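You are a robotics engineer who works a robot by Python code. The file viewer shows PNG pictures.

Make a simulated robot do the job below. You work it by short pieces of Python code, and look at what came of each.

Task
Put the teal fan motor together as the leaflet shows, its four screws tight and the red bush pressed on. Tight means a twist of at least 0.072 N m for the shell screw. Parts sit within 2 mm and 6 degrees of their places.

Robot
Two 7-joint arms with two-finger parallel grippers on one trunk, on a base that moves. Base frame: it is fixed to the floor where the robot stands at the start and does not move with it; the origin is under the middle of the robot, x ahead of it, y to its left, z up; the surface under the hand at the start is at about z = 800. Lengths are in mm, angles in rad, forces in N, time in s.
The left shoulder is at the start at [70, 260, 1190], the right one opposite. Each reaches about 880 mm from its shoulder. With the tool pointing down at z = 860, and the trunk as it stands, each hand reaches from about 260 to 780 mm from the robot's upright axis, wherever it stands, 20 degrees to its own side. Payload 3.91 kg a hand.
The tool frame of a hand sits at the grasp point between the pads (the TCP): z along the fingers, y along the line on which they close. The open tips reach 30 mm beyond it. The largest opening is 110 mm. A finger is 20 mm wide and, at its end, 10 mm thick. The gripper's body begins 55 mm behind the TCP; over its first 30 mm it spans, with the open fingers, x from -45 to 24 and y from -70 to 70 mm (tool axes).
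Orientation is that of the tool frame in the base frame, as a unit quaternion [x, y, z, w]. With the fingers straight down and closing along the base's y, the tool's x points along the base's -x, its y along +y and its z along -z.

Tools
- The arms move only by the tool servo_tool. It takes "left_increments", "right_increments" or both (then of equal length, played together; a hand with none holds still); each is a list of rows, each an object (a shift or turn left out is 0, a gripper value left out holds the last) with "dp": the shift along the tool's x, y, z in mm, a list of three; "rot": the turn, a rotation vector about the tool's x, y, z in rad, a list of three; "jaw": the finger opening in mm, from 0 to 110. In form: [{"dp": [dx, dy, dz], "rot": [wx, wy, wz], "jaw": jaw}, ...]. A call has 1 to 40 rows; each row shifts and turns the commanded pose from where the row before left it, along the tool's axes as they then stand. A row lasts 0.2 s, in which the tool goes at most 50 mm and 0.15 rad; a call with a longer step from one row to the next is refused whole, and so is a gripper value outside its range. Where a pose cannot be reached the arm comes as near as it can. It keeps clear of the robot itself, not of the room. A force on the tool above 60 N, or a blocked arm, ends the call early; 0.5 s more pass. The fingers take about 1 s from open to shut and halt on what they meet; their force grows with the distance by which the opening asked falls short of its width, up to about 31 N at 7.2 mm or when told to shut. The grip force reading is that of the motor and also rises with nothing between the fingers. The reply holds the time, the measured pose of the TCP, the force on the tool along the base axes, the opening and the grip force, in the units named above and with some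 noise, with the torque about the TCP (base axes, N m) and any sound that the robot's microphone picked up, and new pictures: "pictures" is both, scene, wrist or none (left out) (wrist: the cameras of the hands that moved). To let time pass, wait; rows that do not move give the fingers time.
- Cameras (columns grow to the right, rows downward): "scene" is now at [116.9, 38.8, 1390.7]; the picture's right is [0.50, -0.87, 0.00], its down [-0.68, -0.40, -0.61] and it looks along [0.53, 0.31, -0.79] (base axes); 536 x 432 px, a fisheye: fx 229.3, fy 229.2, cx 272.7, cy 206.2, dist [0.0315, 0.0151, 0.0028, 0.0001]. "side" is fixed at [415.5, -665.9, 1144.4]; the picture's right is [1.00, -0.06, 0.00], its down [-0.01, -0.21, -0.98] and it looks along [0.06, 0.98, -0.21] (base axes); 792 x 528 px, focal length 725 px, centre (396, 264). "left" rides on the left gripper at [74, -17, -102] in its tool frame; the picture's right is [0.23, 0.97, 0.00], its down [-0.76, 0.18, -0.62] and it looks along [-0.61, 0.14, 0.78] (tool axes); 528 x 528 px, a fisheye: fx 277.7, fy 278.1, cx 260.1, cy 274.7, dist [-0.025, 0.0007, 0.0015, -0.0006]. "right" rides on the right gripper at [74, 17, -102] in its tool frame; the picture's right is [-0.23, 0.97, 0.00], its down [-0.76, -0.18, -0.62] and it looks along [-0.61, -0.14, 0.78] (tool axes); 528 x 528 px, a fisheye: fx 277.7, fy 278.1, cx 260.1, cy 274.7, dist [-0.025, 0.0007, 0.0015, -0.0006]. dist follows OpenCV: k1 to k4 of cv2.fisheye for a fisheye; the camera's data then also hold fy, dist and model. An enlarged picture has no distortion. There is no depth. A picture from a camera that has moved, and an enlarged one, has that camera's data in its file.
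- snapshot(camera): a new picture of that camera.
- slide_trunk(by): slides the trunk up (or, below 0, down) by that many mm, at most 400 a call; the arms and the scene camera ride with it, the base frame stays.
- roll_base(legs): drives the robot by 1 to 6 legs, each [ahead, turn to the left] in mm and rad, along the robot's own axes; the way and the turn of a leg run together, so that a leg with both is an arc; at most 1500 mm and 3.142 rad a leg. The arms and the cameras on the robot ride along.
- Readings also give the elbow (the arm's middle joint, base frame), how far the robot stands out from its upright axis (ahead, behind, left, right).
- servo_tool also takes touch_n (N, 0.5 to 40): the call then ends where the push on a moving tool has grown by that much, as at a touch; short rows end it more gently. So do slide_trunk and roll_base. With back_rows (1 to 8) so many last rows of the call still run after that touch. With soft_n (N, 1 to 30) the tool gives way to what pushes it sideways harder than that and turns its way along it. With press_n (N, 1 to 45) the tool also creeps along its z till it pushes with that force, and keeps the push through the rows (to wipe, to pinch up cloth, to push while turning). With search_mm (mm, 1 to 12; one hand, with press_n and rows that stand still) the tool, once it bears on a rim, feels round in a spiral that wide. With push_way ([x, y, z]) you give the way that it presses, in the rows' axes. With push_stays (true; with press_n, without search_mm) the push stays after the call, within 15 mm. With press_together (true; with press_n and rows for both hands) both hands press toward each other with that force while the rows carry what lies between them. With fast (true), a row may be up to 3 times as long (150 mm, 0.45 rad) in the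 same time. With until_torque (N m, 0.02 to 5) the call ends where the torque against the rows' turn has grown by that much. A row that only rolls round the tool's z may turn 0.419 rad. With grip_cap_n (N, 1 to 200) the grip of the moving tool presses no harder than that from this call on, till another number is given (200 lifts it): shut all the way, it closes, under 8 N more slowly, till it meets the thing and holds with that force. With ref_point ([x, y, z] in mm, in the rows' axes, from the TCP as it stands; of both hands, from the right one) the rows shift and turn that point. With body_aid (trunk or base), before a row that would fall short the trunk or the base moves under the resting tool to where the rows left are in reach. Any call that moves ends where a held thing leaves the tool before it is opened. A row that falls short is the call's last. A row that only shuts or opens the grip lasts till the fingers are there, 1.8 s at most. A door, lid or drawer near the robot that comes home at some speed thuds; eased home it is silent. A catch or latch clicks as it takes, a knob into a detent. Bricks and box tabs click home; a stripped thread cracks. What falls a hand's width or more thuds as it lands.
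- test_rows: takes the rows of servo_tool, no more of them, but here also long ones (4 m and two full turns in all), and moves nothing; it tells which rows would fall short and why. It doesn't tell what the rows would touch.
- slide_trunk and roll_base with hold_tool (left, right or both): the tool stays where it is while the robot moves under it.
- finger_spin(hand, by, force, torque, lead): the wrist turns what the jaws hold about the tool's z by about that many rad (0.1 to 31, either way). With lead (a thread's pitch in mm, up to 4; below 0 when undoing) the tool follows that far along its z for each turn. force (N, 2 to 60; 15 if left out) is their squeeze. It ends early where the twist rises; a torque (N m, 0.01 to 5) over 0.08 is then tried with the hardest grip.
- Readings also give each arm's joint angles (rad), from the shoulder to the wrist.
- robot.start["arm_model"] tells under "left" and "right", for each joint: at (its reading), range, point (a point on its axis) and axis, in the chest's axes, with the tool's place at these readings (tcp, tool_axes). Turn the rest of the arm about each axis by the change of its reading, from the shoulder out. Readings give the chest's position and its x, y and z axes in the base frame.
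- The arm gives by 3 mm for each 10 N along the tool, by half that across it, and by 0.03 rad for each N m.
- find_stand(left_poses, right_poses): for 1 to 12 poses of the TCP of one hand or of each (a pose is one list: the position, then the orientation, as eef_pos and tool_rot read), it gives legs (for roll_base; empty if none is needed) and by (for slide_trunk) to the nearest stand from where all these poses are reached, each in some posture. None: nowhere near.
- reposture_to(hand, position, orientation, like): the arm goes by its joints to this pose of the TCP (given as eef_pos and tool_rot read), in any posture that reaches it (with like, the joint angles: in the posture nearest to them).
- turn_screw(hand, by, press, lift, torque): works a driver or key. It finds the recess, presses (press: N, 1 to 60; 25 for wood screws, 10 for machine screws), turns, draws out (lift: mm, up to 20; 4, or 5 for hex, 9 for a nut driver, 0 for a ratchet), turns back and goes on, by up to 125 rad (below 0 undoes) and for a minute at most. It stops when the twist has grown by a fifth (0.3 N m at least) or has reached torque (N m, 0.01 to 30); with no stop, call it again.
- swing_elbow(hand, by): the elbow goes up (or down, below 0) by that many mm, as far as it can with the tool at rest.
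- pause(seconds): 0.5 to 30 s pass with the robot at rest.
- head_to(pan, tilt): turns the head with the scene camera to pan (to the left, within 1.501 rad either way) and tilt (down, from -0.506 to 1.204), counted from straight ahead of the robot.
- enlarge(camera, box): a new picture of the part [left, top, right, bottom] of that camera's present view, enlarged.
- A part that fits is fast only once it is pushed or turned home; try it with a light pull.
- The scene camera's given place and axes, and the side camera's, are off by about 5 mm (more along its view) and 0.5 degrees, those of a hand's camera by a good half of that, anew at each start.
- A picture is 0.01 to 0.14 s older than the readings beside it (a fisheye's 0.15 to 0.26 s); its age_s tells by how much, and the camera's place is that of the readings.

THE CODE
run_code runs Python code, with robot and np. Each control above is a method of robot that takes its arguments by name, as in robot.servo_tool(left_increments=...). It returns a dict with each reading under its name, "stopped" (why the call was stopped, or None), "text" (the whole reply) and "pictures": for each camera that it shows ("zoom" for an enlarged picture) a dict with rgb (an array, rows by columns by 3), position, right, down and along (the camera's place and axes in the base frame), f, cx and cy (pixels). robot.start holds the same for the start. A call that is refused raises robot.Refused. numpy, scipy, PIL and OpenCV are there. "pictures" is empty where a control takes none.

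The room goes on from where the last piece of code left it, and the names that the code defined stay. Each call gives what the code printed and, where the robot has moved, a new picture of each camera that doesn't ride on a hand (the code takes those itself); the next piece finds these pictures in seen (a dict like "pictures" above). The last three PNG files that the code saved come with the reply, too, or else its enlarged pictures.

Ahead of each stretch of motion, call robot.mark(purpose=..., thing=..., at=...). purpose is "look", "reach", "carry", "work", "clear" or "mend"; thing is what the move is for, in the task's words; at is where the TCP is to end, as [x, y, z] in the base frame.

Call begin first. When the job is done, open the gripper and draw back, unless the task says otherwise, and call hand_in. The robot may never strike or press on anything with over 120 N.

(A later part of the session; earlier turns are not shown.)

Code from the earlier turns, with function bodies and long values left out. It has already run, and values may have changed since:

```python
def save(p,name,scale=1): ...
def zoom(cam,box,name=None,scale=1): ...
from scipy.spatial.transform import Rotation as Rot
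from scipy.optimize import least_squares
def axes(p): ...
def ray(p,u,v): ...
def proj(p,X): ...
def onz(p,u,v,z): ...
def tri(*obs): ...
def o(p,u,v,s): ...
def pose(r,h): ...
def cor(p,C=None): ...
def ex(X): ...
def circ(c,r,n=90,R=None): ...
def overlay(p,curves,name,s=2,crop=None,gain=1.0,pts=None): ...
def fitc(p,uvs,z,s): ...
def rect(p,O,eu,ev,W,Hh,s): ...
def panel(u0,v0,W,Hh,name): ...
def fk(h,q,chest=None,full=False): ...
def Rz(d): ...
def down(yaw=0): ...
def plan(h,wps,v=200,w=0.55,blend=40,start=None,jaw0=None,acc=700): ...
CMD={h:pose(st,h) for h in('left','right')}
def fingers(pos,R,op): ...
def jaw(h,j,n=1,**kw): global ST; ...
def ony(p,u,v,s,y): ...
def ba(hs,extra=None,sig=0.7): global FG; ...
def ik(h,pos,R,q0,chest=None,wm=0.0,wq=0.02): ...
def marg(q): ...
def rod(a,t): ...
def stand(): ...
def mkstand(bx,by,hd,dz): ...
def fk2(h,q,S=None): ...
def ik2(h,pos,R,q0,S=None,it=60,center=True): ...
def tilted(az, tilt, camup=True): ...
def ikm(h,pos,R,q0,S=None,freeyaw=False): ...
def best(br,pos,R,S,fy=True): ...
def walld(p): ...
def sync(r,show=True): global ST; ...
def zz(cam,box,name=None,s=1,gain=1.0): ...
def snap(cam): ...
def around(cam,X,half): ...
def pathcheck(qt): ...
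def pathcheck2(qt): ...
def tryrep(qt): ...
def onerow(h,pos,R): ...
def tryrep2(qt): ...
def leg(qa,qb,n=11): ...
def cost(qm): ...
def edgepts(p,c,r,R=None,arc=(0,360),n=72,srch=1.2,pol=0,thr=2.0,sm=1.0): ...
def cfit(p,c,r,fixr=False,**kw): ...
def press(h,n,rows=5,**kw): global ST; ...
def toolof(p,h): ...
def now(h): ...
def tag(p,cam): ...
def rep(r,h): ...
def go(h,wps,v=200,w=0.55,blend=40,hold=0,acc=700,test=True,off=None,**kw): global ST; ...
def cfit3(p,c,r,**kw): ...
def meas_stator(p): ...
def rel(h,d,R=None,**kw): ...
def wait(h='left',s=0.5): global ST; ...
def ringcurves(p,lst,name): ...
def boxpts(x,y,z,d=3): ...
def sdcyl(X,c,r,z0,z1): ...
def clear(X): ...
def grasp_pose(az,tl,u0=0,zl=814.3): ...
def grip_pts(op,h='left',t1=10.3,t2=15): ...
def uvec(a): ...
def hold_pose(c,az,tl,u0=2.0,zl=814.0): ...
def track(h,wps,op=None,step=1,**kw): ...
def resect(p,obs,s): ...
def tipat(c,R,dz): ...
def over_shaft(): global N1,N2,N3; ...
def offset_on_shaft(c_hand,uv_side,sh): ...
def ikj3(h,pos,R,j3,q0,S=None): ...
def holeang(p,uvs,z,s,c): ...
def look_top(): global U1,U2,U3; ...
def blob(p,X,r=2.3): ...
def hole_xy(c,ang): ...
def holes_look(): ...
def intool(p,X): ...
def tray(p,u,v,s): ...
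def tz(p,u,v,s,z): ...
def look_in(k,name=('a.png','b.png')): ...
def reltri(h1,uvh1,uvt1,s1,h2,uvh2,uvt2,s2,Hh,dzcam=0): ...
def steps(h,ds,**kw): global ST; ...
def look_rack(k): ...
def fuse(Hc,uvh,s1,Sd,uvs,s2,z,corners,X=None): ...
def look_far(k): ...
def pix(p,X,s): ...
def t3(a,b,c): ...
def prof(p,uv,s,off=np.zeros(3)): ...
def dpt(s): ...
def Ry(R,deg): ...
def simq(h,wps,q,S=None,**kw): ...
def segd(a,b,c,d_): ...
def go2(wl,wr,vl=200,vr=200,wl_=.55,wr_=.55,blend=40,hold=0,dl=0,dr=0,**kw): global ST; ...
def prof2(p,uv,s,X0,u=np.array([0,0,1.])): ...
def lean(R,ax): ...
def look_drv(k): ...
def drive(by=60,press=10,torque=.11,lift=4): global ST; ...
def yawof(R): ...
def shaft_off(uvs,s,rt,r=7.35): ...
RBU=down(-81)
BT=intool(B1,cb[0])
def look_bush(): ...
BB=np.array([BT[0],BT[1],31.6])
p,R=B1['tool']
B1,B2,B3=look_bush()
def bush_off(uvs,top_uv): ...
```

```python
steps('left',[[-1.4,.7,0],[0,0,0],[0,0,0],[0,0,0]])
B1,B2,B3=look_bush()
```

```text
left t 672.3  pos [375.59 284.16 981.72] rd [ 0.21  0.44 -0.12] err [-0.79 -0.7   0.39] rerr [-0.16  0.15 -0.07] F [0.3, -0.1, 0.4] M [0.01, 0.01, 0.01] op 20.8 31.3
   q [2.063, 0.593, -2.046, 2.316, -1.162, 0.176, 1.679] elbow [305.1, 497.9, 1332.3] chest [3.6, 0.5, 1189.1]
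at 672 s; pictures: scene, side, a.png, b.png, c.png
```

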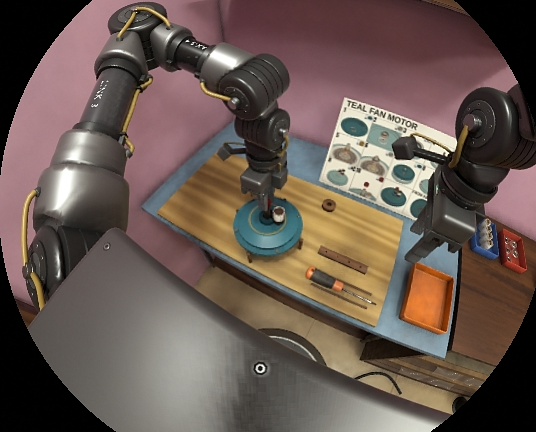

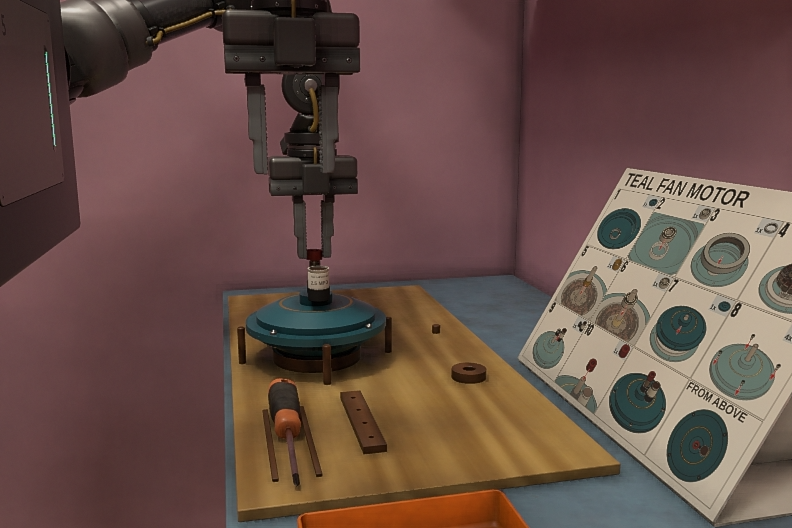

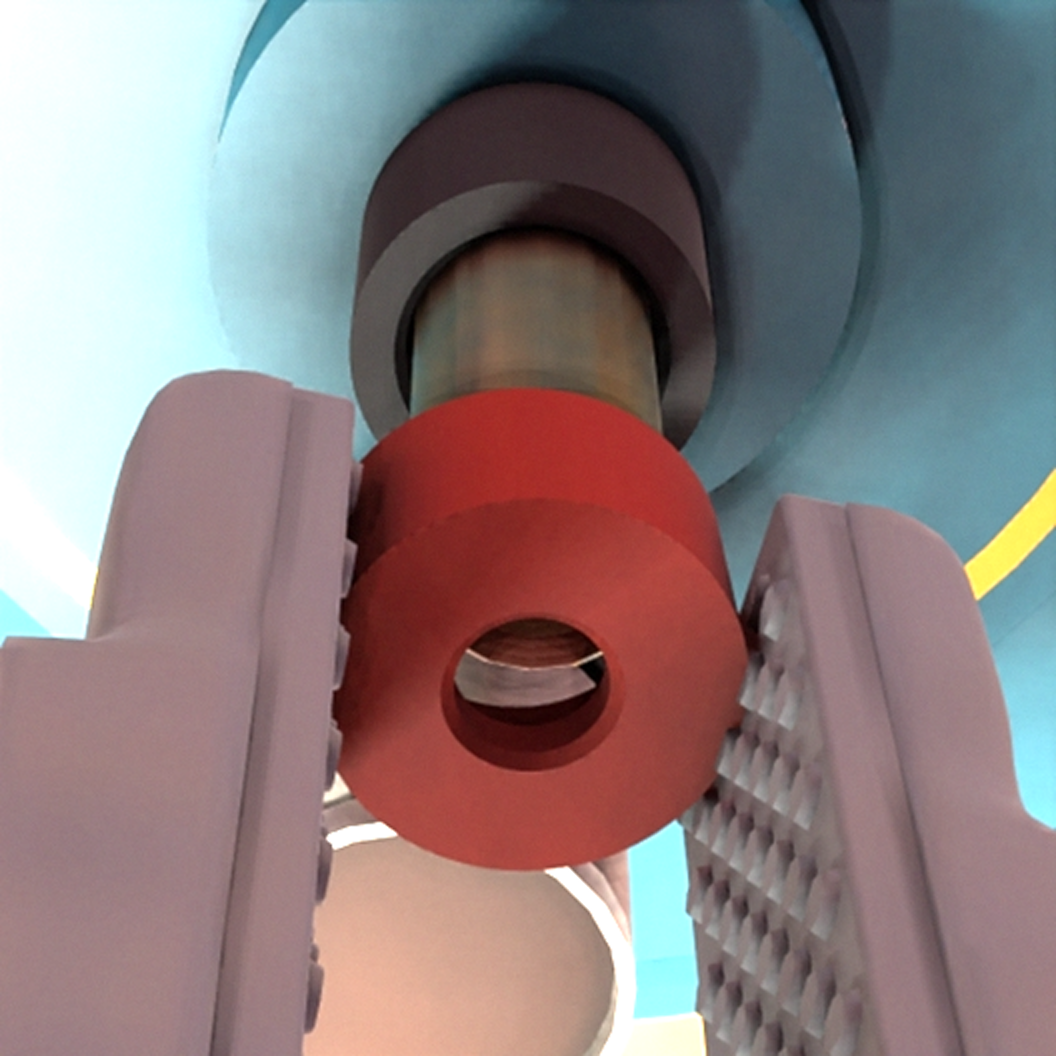

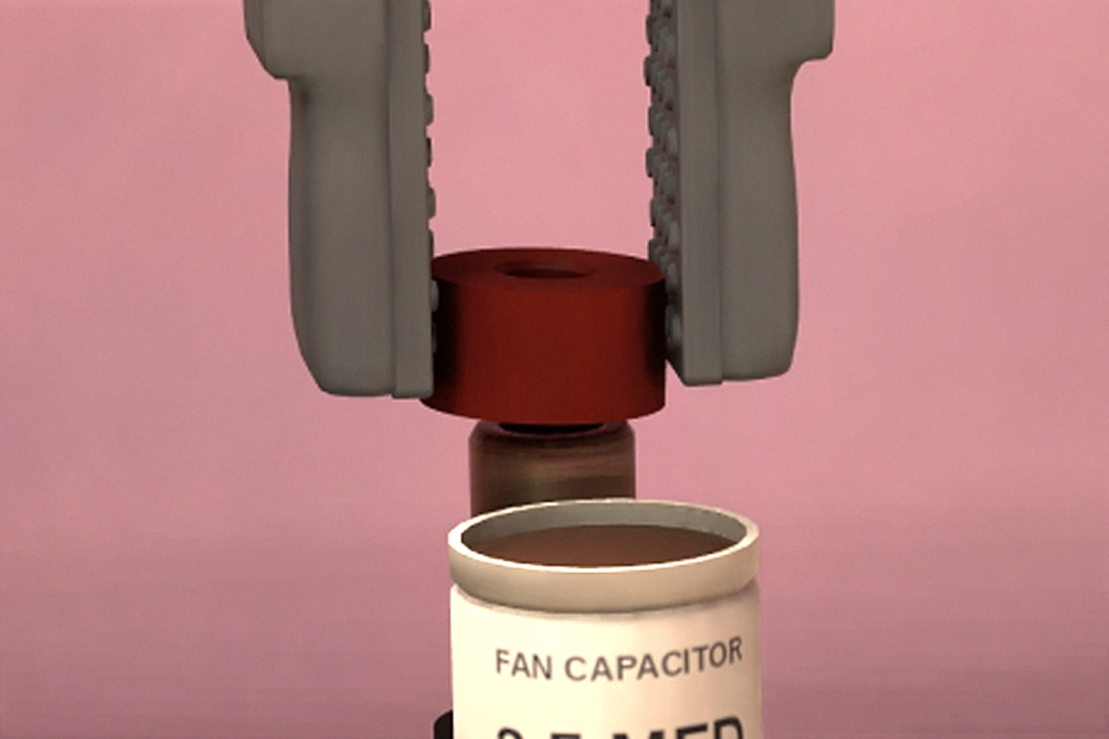

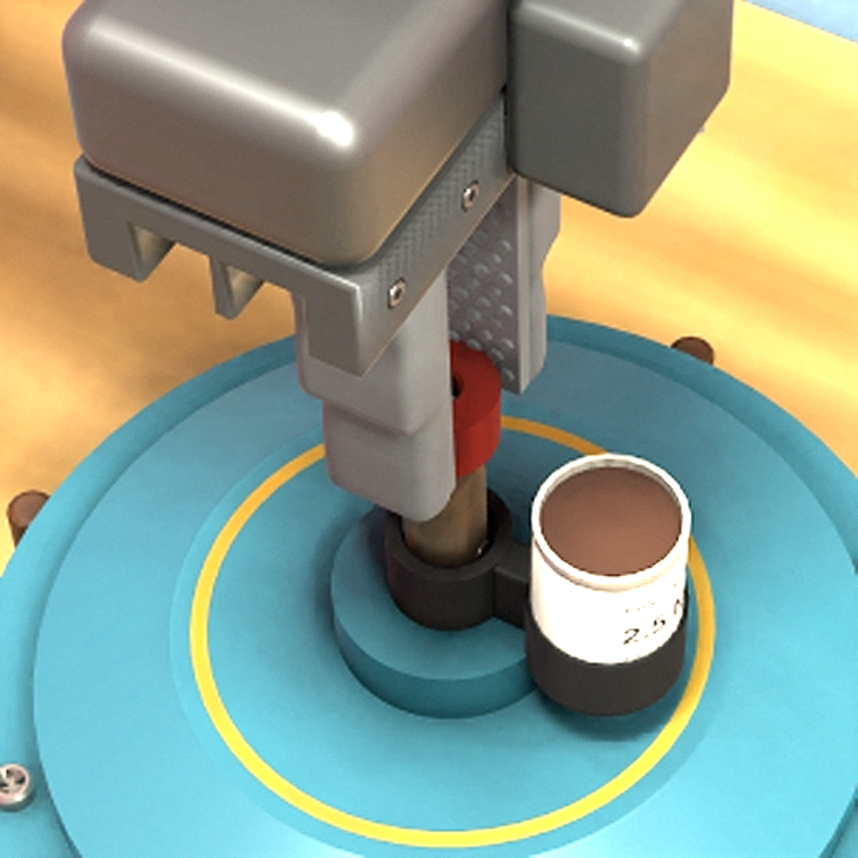

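```python
d=bush_off([(468,651),(497,664),(533,668),(573,665),(601,653)],(544,268))
assert np.hypot(*d)<1.3
steps('left',[[d[0]*.4,d[1]*.6,-1]]+[[0,0,-1]]*13,touch_n=6)
wait()
B1,B2,B3=look_bush()
```

```text
hand [ 0.76 -0.05] [-0.03  0.05 -0.04  0.06 -0.04] side dx 0.2862140368248447 gap 2.2804988570032947 dz 0.7089739149774914
left t 675.7 STOP pos [376.82 286.34 971.36] rd [-0.72 -0.44  0.04] err [0.93 2.21 3.64] rerr [-0.27 -0.06 -0.11] F [0.5, -1.0, 0.3] M [-0.02, -0.15, 0.01] op 20.7 30.3
   q [2.035, 0.593, -2.053, 2.311, -1.161, 0.145, 1.674] elbow [310.2, 495.5, 1323.1] chest [3.3, 0.5, 1189.1]
   >> heard: snap
   >> stopped in row 14 (left hand): the force on the tool changed by as much as was asked; the commanded pose now lies on the row's line, as far along as the tool got
left t 676.2  pos [377.22 285.08 971.03] rd [-0.72  0.42  0.37] err [1.33 0.95 3.31] rerr [ 0.11  0.06 -0.02] F [0.9, -0.3, 1.1] M [-0.02, -0.11, 0.02] op 20.7 31.6
   q [2.037, 0.588, -2.053, 2.309, -1.162, 0.147, 1.677] elbow [310.8, 495.2, 1324.5] chest [3.4, 0.5, 1189.1]
at 676 s; pictures: scene, side, a.png, b.png, c.png
```

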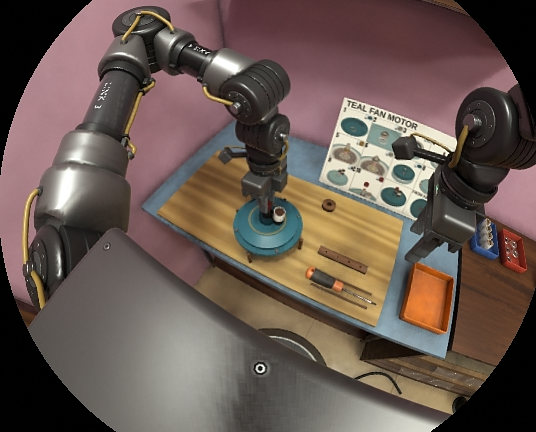

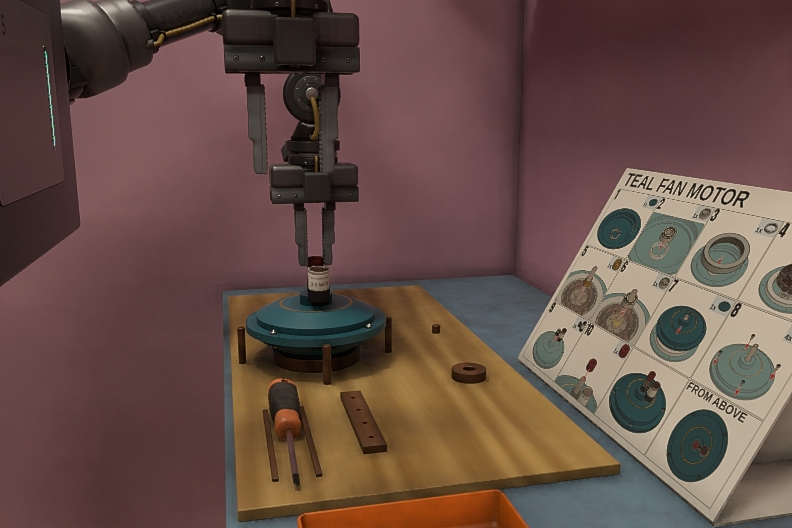

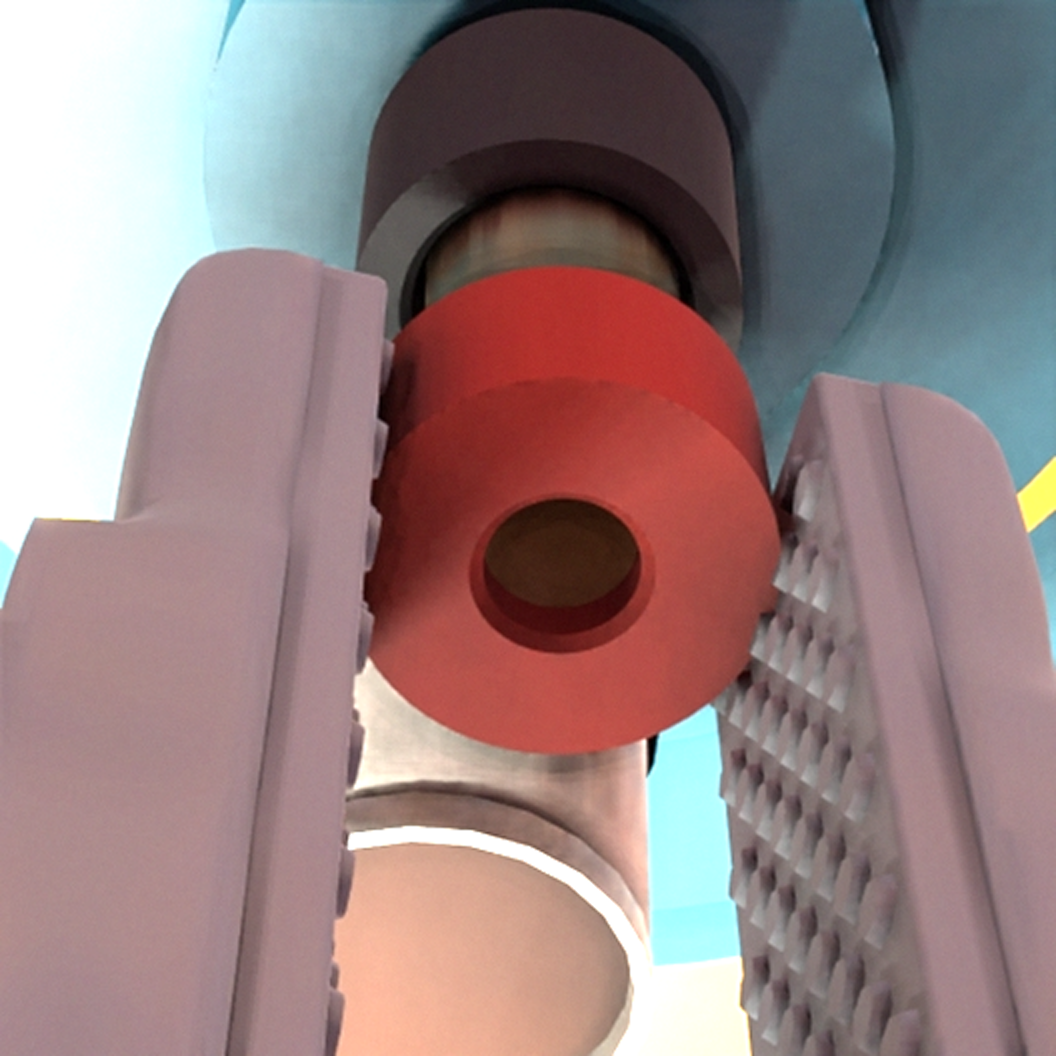

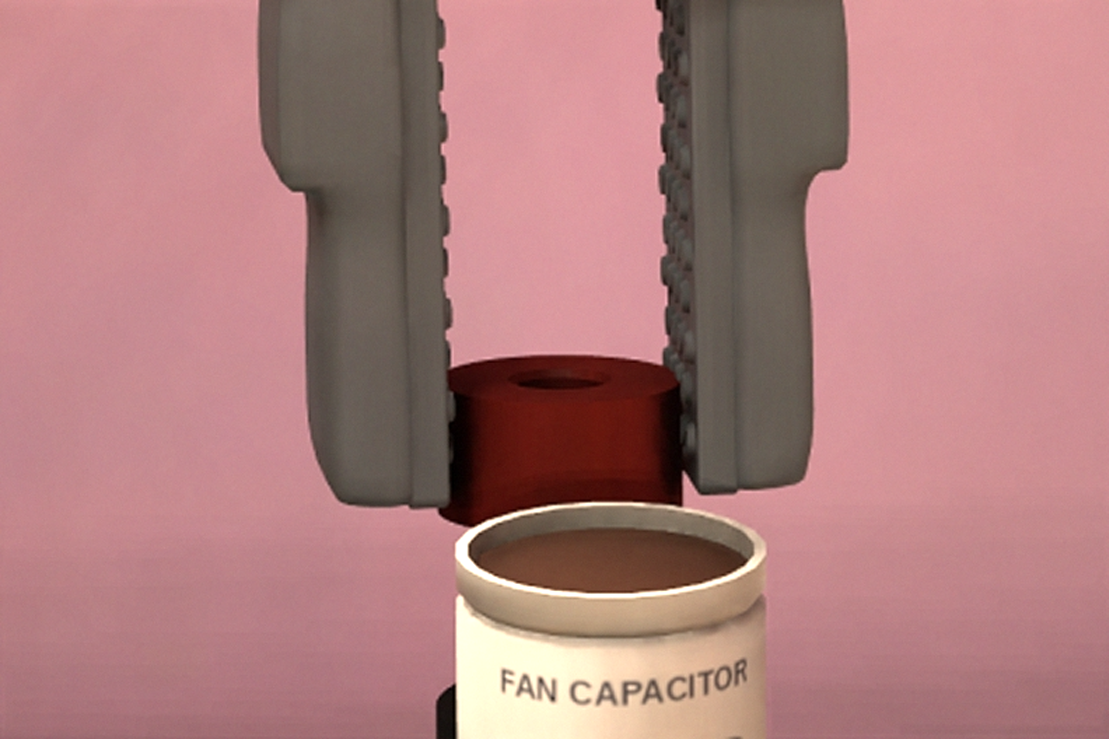

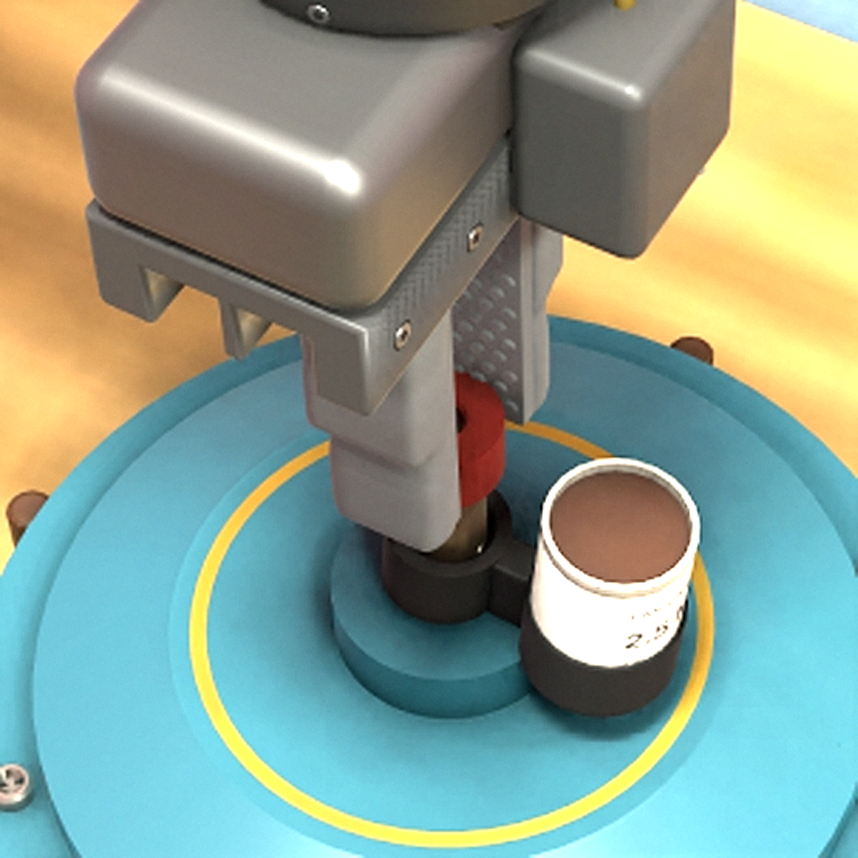

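```python
Z1=zz('side',[285,250,350,310],'a.png',1.4,2.4)
Z2=zz('scene',around('scene',[378,275,920],13),'b.png',1.8,2.4)
Z3=zz('right',around('right',[378,275,920],22),'c.png',1.8,2.2)
print(ony(B2,560,379,1.4,284.6))
```

```text
Traceback (most recent call last):
  File "code187", line 3, in <module>
    Z3=zz('right',around('right',[378,275,920],22),'c.png',1.8,2.2)
  File "code28", line 2, in zz
    r=robot.enlarge(camera=cam,box=[int(b) for b in box]); p=r['pictures']['zoom']; tag(p,cam)
Refused: -54 is not a number from 0 to 528
at 676 s; pictures: a.png, b.png
```

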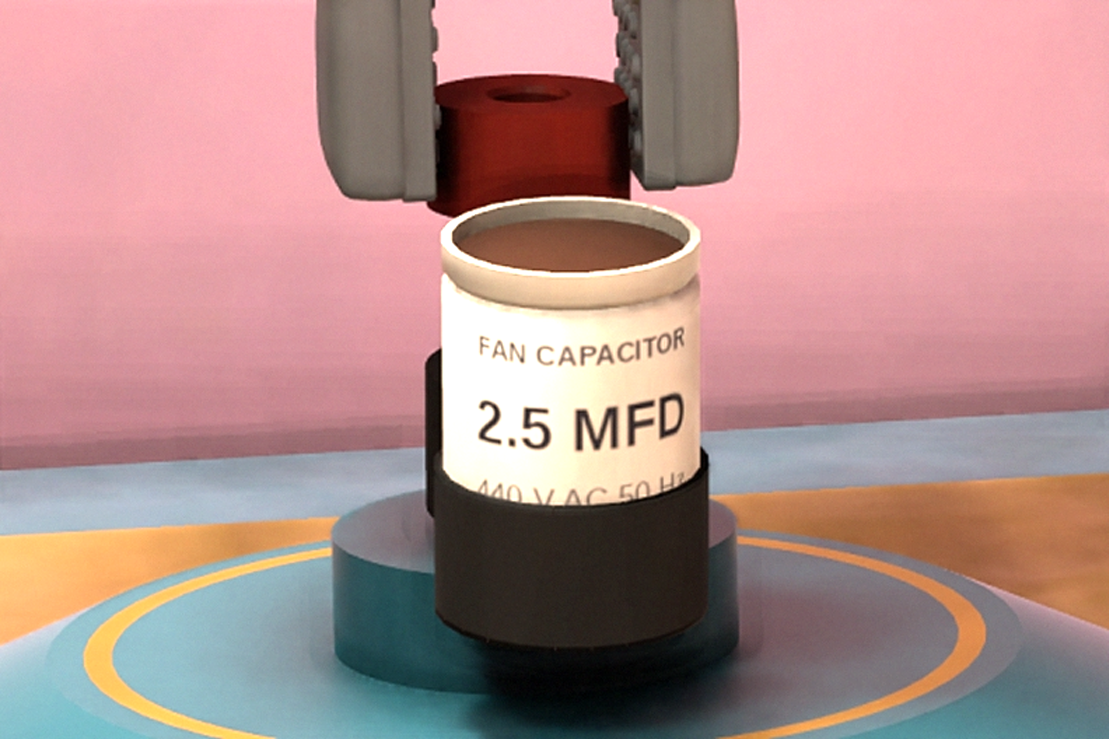

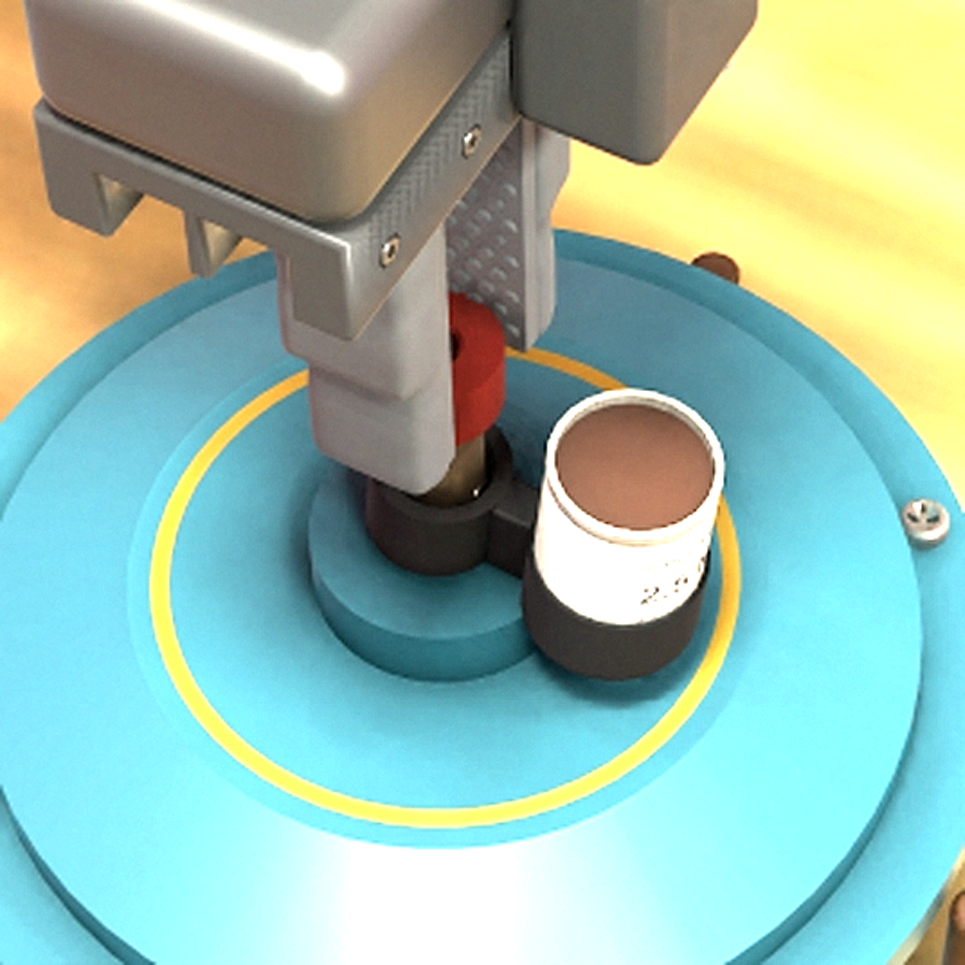

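```python
robot.mark(purpose='work',thing='red bush',at=[377,285,971])
r=press('left',20,rows=6)
Za=zz('side',[285,250,350,310],'a.png',1.2,2.4)
r=robot.servo_tool(left_increments=[{'dp':[0,0,-3]},{'dp':[0,0,-2.2]},{'dp':[0,0,0]},{'dp':[0,0,0]},{'dp':[0,0,0]}]);ST=r;rep(r,'left');print(r['left_mean force'])
Zb=zz('side',[285,250,350,310],'b.png',1.2,2.4)
```

```text
left t 677.5  pos [375.78 285.28 970.95] rd [ 0.02 -0.88  0.85] err [-0.12  1.15  3.23] rerr [ 0.36  0.02 -0.11] F [-0.6, 1.9, 17.6] M [0.08, -0.02, -0.01] op 20.7 31.3
   q [2.032, 0.583, -2.051, 2.309, -1.166, 0.143, 1.681] elbow [312.5, 492.2, 1326.5] chest [2.7, 0.2, 1190.4]
left t 678.6  pos [376.99 286.33 972.19] rd [-0.19 -1.83 -0.19] err [1.19 1.93 0.39] rerr [ 0.05 -0.08 -0.09] F [0.3, -1.4, 4.7] M [-0.04, -0.19, 0.0] op 20.7 30.5
   q [2.033, 0.592, -2.049, 2.313, -1.166, 0.141, 1.677] elbow [311.1, 496.2, 1324.5] chest [5.1, -0.5, 1190.2]
[0.41, -0.39, 4.55]
at 679 s; pictures: scene, side, a.png, b.png
```

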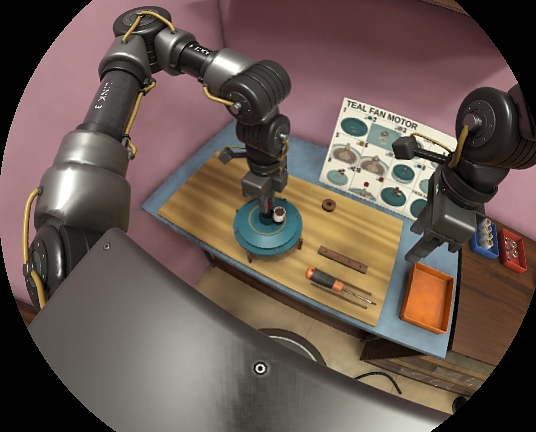

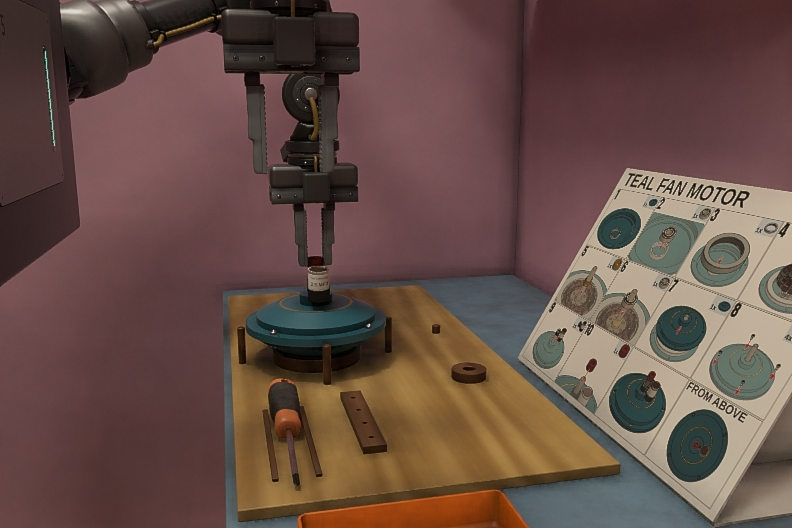

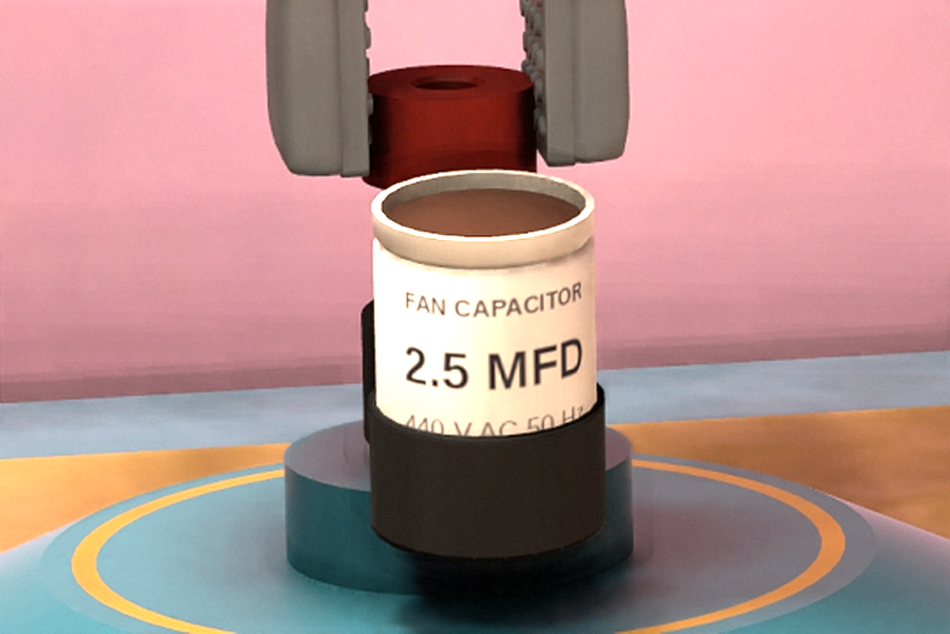

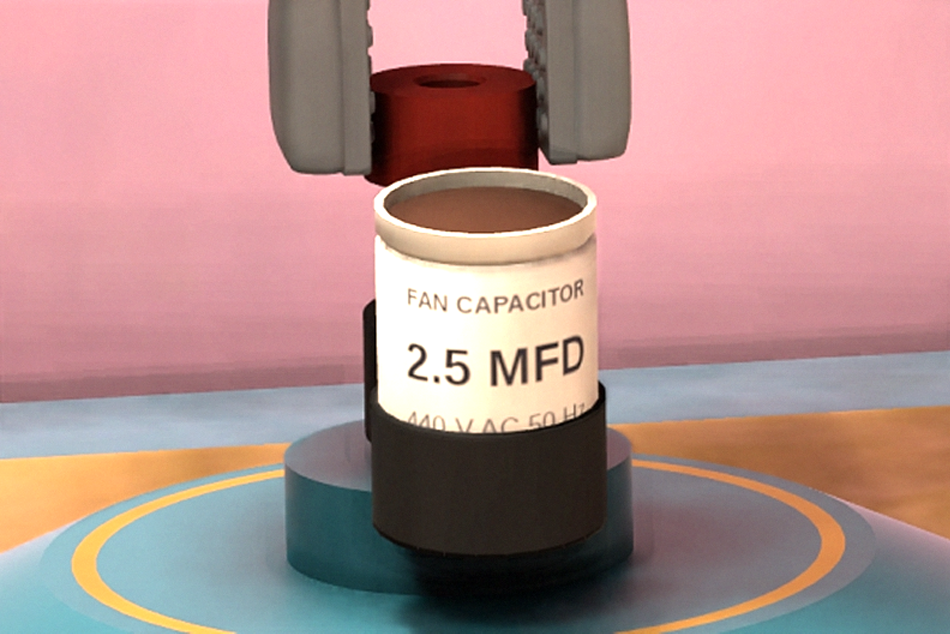

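```python
r=robot.servo_tool(left_increments=[{'dp':[0,0,-1.7]},{'dp':[0,0,-1.6]},{'dp':[0,0,0]},{'dp':[0,0,0]},{'dp':[0,0,0]}]);ST=r;rep(r,'left');print(r['left_mean force'])
Zb=zz('side',[285,250,350,310],'b.png',1.2,2.4)
```

```text
left t 679.8  pos [375.5  285.36 973.1 ] rd [-0.   -1.06 -0.7 ] err [-0.3   0.96  1.3 ] rerr [ 0.29  0.29 -0.1 ] F [-0.2, 0.4, 0.0] M [0.04, -0.01, 0.01] op 20.5 31.4
   q [2.037, 0.588, -2.046, 2.311, -1.169, 0.155, 1.681] elbow [309.5, 495.8, 1325.4] chest [5.1, -0.3, 1190.3]
   >> heard: pop
[0.3, -0.37, -3.04]
at 680 s; pictures: scene, side, b.png
```

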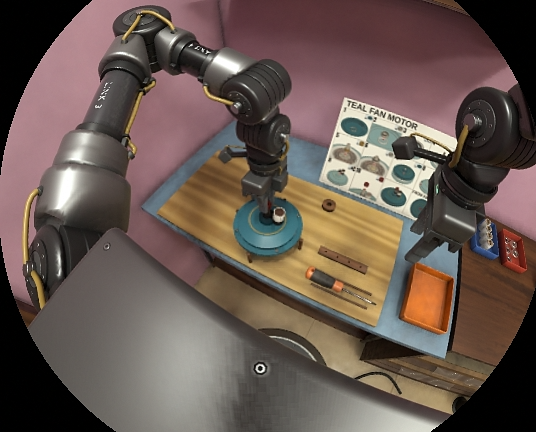

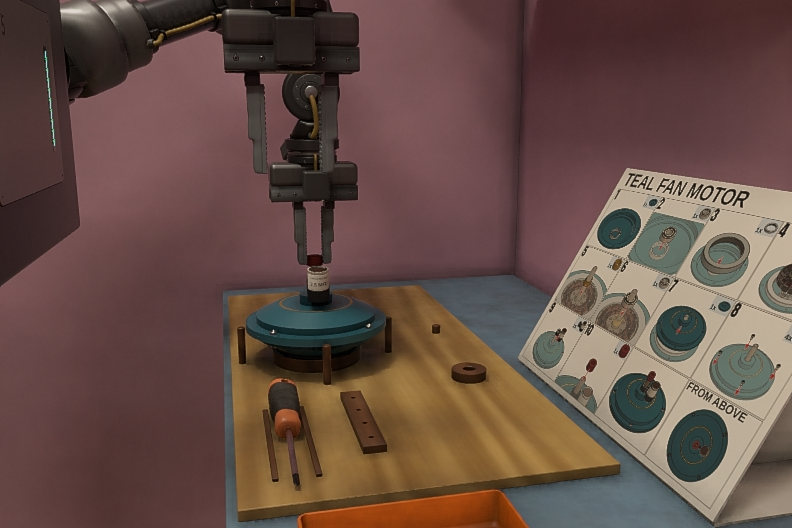

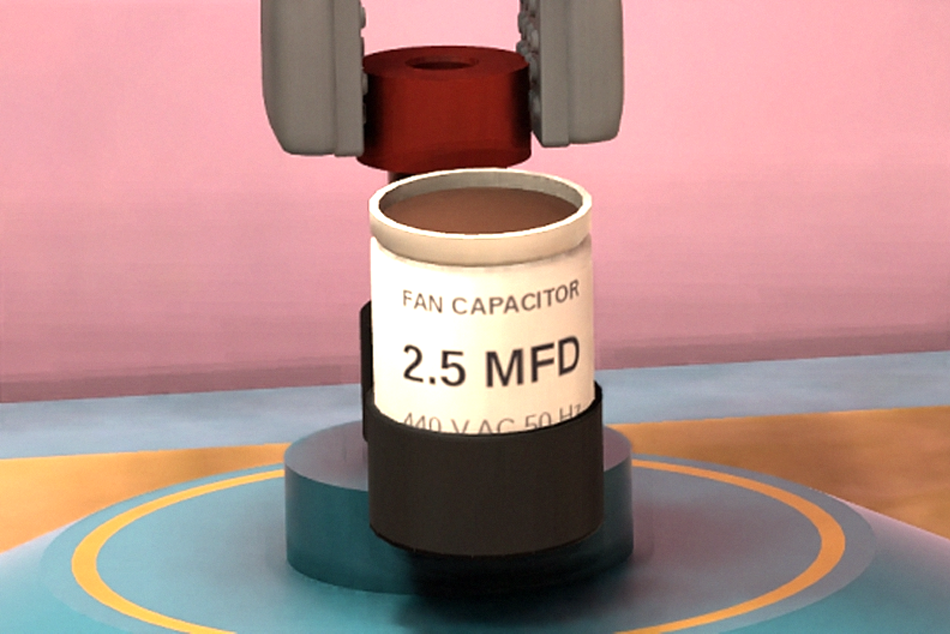

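```python
robot.mark(purpose='mend',thing='red bush',at=[376,285,984])
CMD['left']=(now('left')[0],RBU)
steps('left',[[0,0,3],[0,0,5],[0,0,3],[0,0,0],[0,0,0]])
Z1=zz('side',[285,240,350,310],'a.png',1.4,2.4)
Z2=zz('scene',around('scene',[378,270,922],13),'b.png',1.8,2.4)
Z4=zz('left',around('left',[376.5,280,930],55),'c.png',1.8,2.0)
```

```text
left t 680.9  pos [377.05 285.24 982.78] rd [-0.85  0.36 -0.28] err [ 1.54 -0.12 -1.32] rerr [ 0.09  0.2  -0.03] F [-0.4, -0.9, -0.8] M [0.0, -0.05, -0.02] op 20.5 30.5
   q [2.059, 0.592, -2.033, 2.313, -1.176, 0.183, 1.681] elbow [307.1, 495.1, 1334.3] chest [5.4, -0.1, 1190.2]
at 681 s; pictures: scene, side, a.png, b.png, c.png
```

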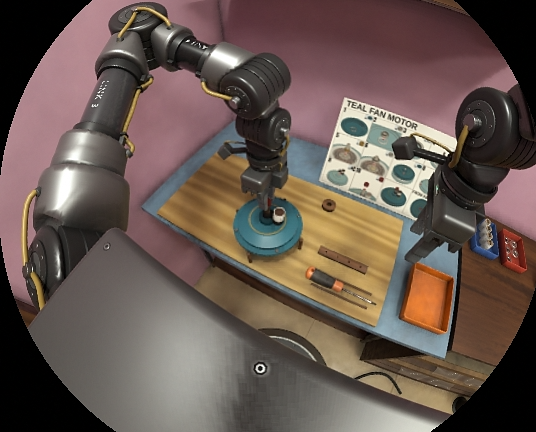

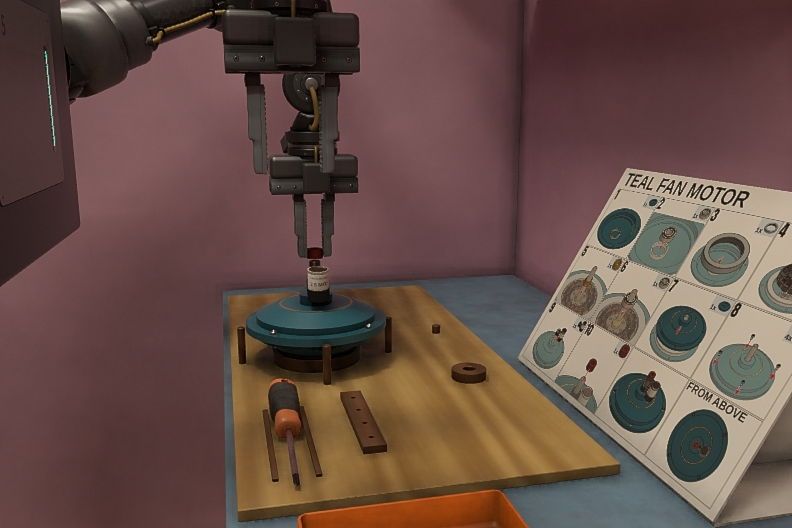

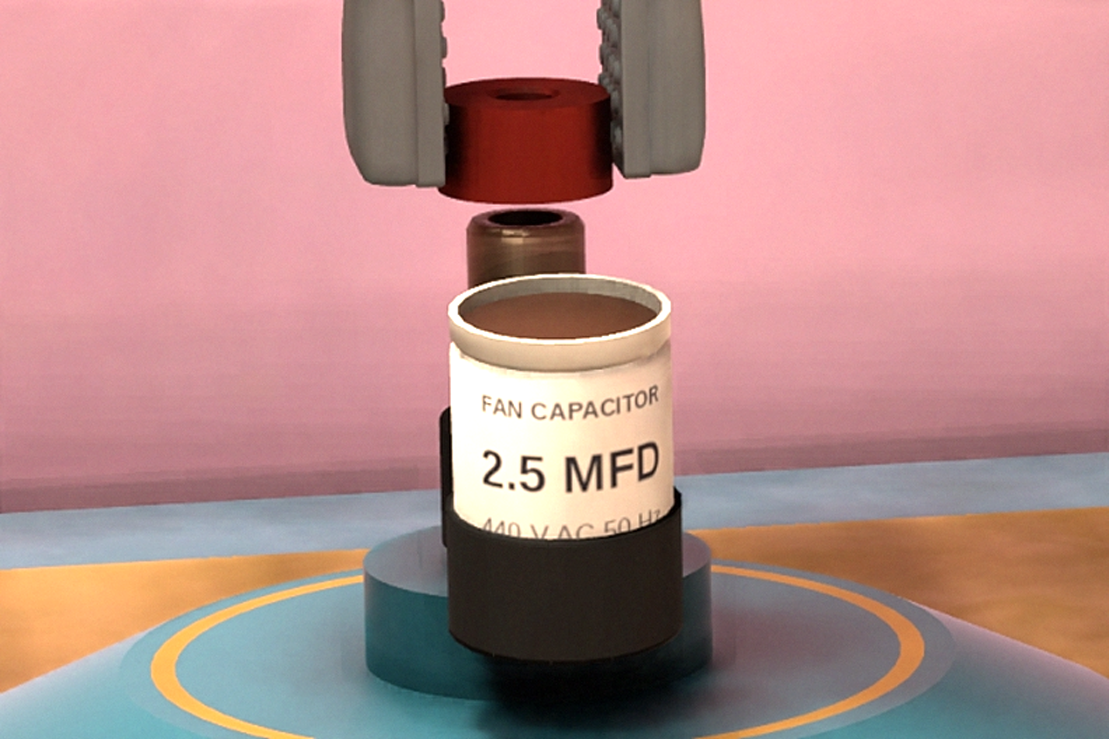

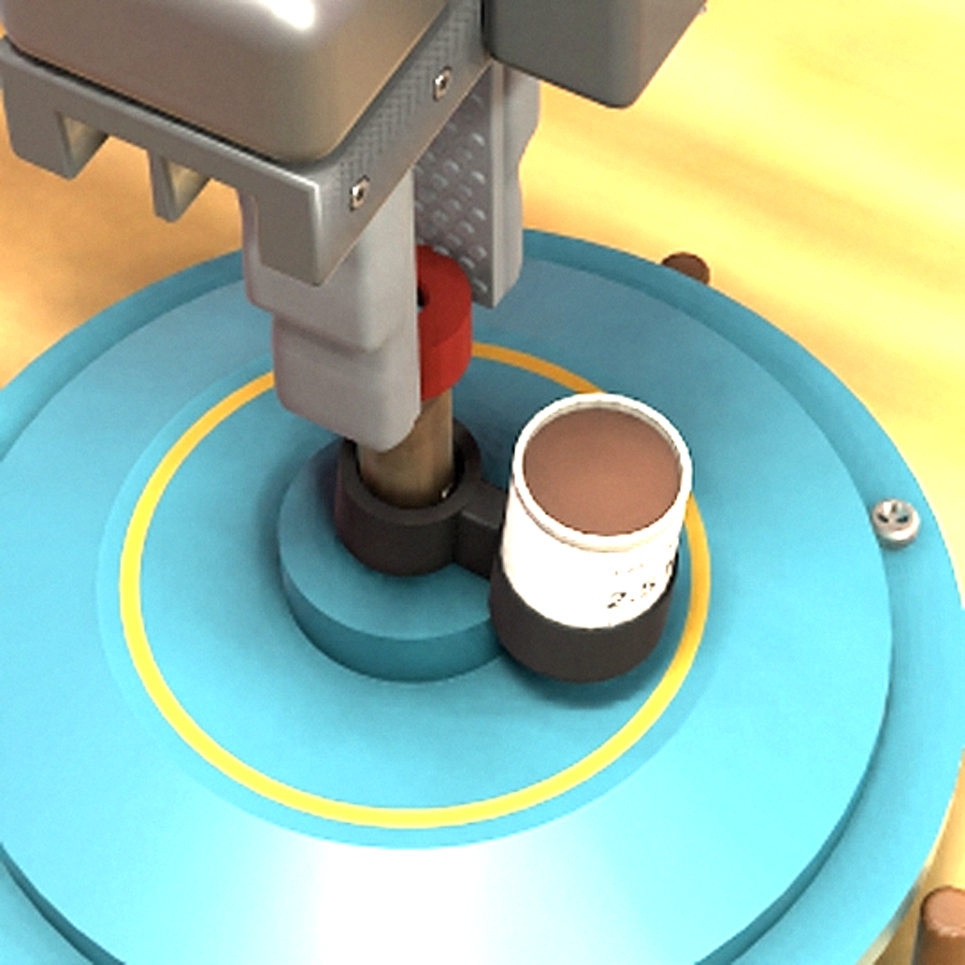

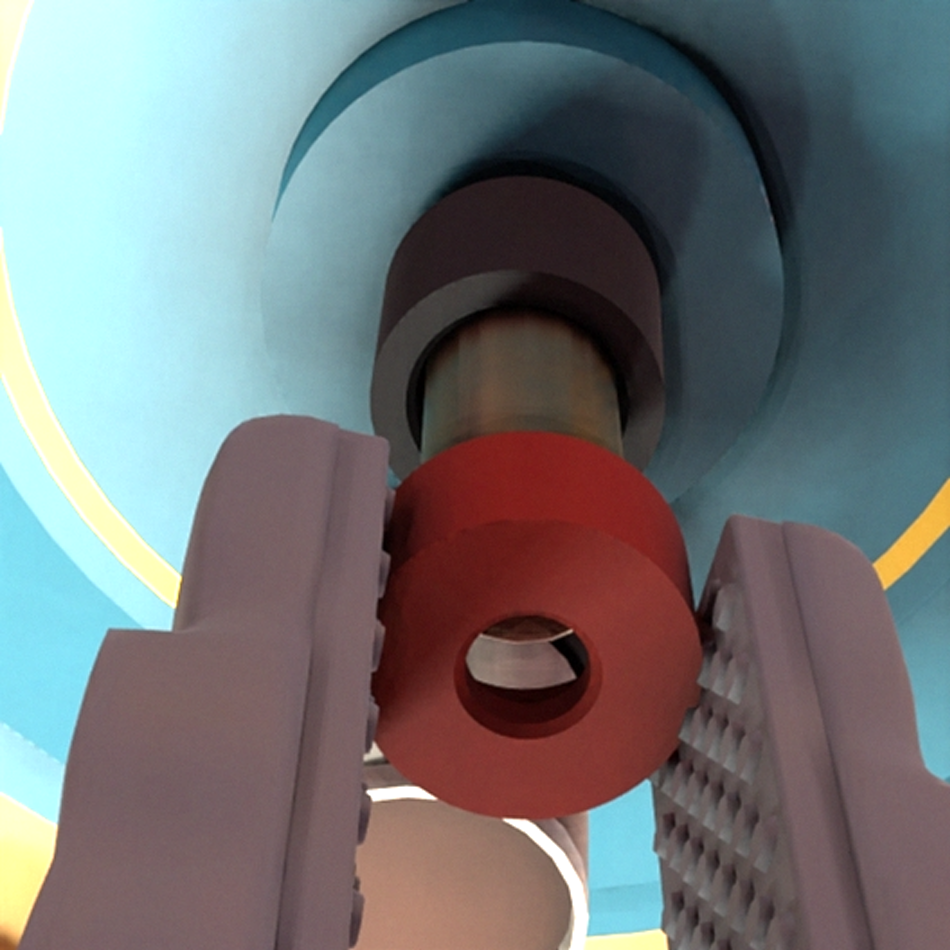

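```python
def holder_curves(tilt,az=-80.5,ring=(375.7,284.6),lift=None):
    ur=uvec(az);Rh=Rot.from_rotvec(np.cross([0,0,1.],ur)*np.radians(tilt)).as_matrix()
    lift=22*np.tan(np.radians(tilt)) if lift is None else lift
    O=np.array([ring[0],ring[1],903+lift]);W=lambda r,h:O+Rh@(ur*r+[0,0,h])
    return [circ(W(32,41),13.3,120,Rh),circ(W(32,0),14,120,Rh),circ(W(32,16),14,120,Rh),circ(W(0,16),11.5,90,Rh),circ(W(0,0),11.5,90,Rh),circ([376.3,284.6,903],22,120)]
cv_=holder_curves(5.5,ring=(375.6,285.3))
overlay(Z1,cv_,'a.png',1.4,gain=2.2);overlay(Z2,cv_,'b.png',1.8,gain=2.2)
def RHor(az,beta): return Ry(down(az-180),90-beta)
RG=RHor(99.5,12);print(RG)
CAN=np.array([375.7,284.6,0])+33.4*uvec(-80.5)+[0,0,930.5]
TG=CAN-RG[:,2]*22;print(CAN,TG)
CMD['right']=now('right');print(CMD['right'][0])
wr=[(TG-RG[:,2]*150+[0,0,70],RHor(99.5,35)),(TG-RG[:,2]*60,RG),(TG,None)]
rows,_,_=plan('right',wr,v=200,w=.6);print(len(rows),robot.test_rows(right_increments=rows)['text'])
q,mm_,e=simq('right',wr,np.array(ST['right_joint angles']));print(q,mm_,e);print(fk2('right',q)[2])
```

```text
[[-0.03  0.99 -0.16]
 [ 0.21  0.17  0.96]
 [ 0.98  0.   -0.21]]
[381.21 251.66 930.5 ] [384.76 230.43 935.07]
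[ 372.65  -19.66 1118.91]
15 every row is in reach
[ 1.04  0.23 -1.55  1.81 -0.21 -0.09 -2.1 ] (np.float64(0.2677666263979952), np.int64(4), np.float64(0.008171917865408067)) 0.00899321516176124
[[ 100.26 -176.78 1190.21]
 [ 110.18 -248.5  1190.21]
 [ 207.86 -261.48 1133.76]
 [ 437.99 -260.92  999.02]
 [ 433.74  -27.18  987.31]
 [ 415.42   47.13  974.55]
 [ 406.51  100.18  963.12]]
at 681 s; pictures: scene, side, a.png, b.png
```

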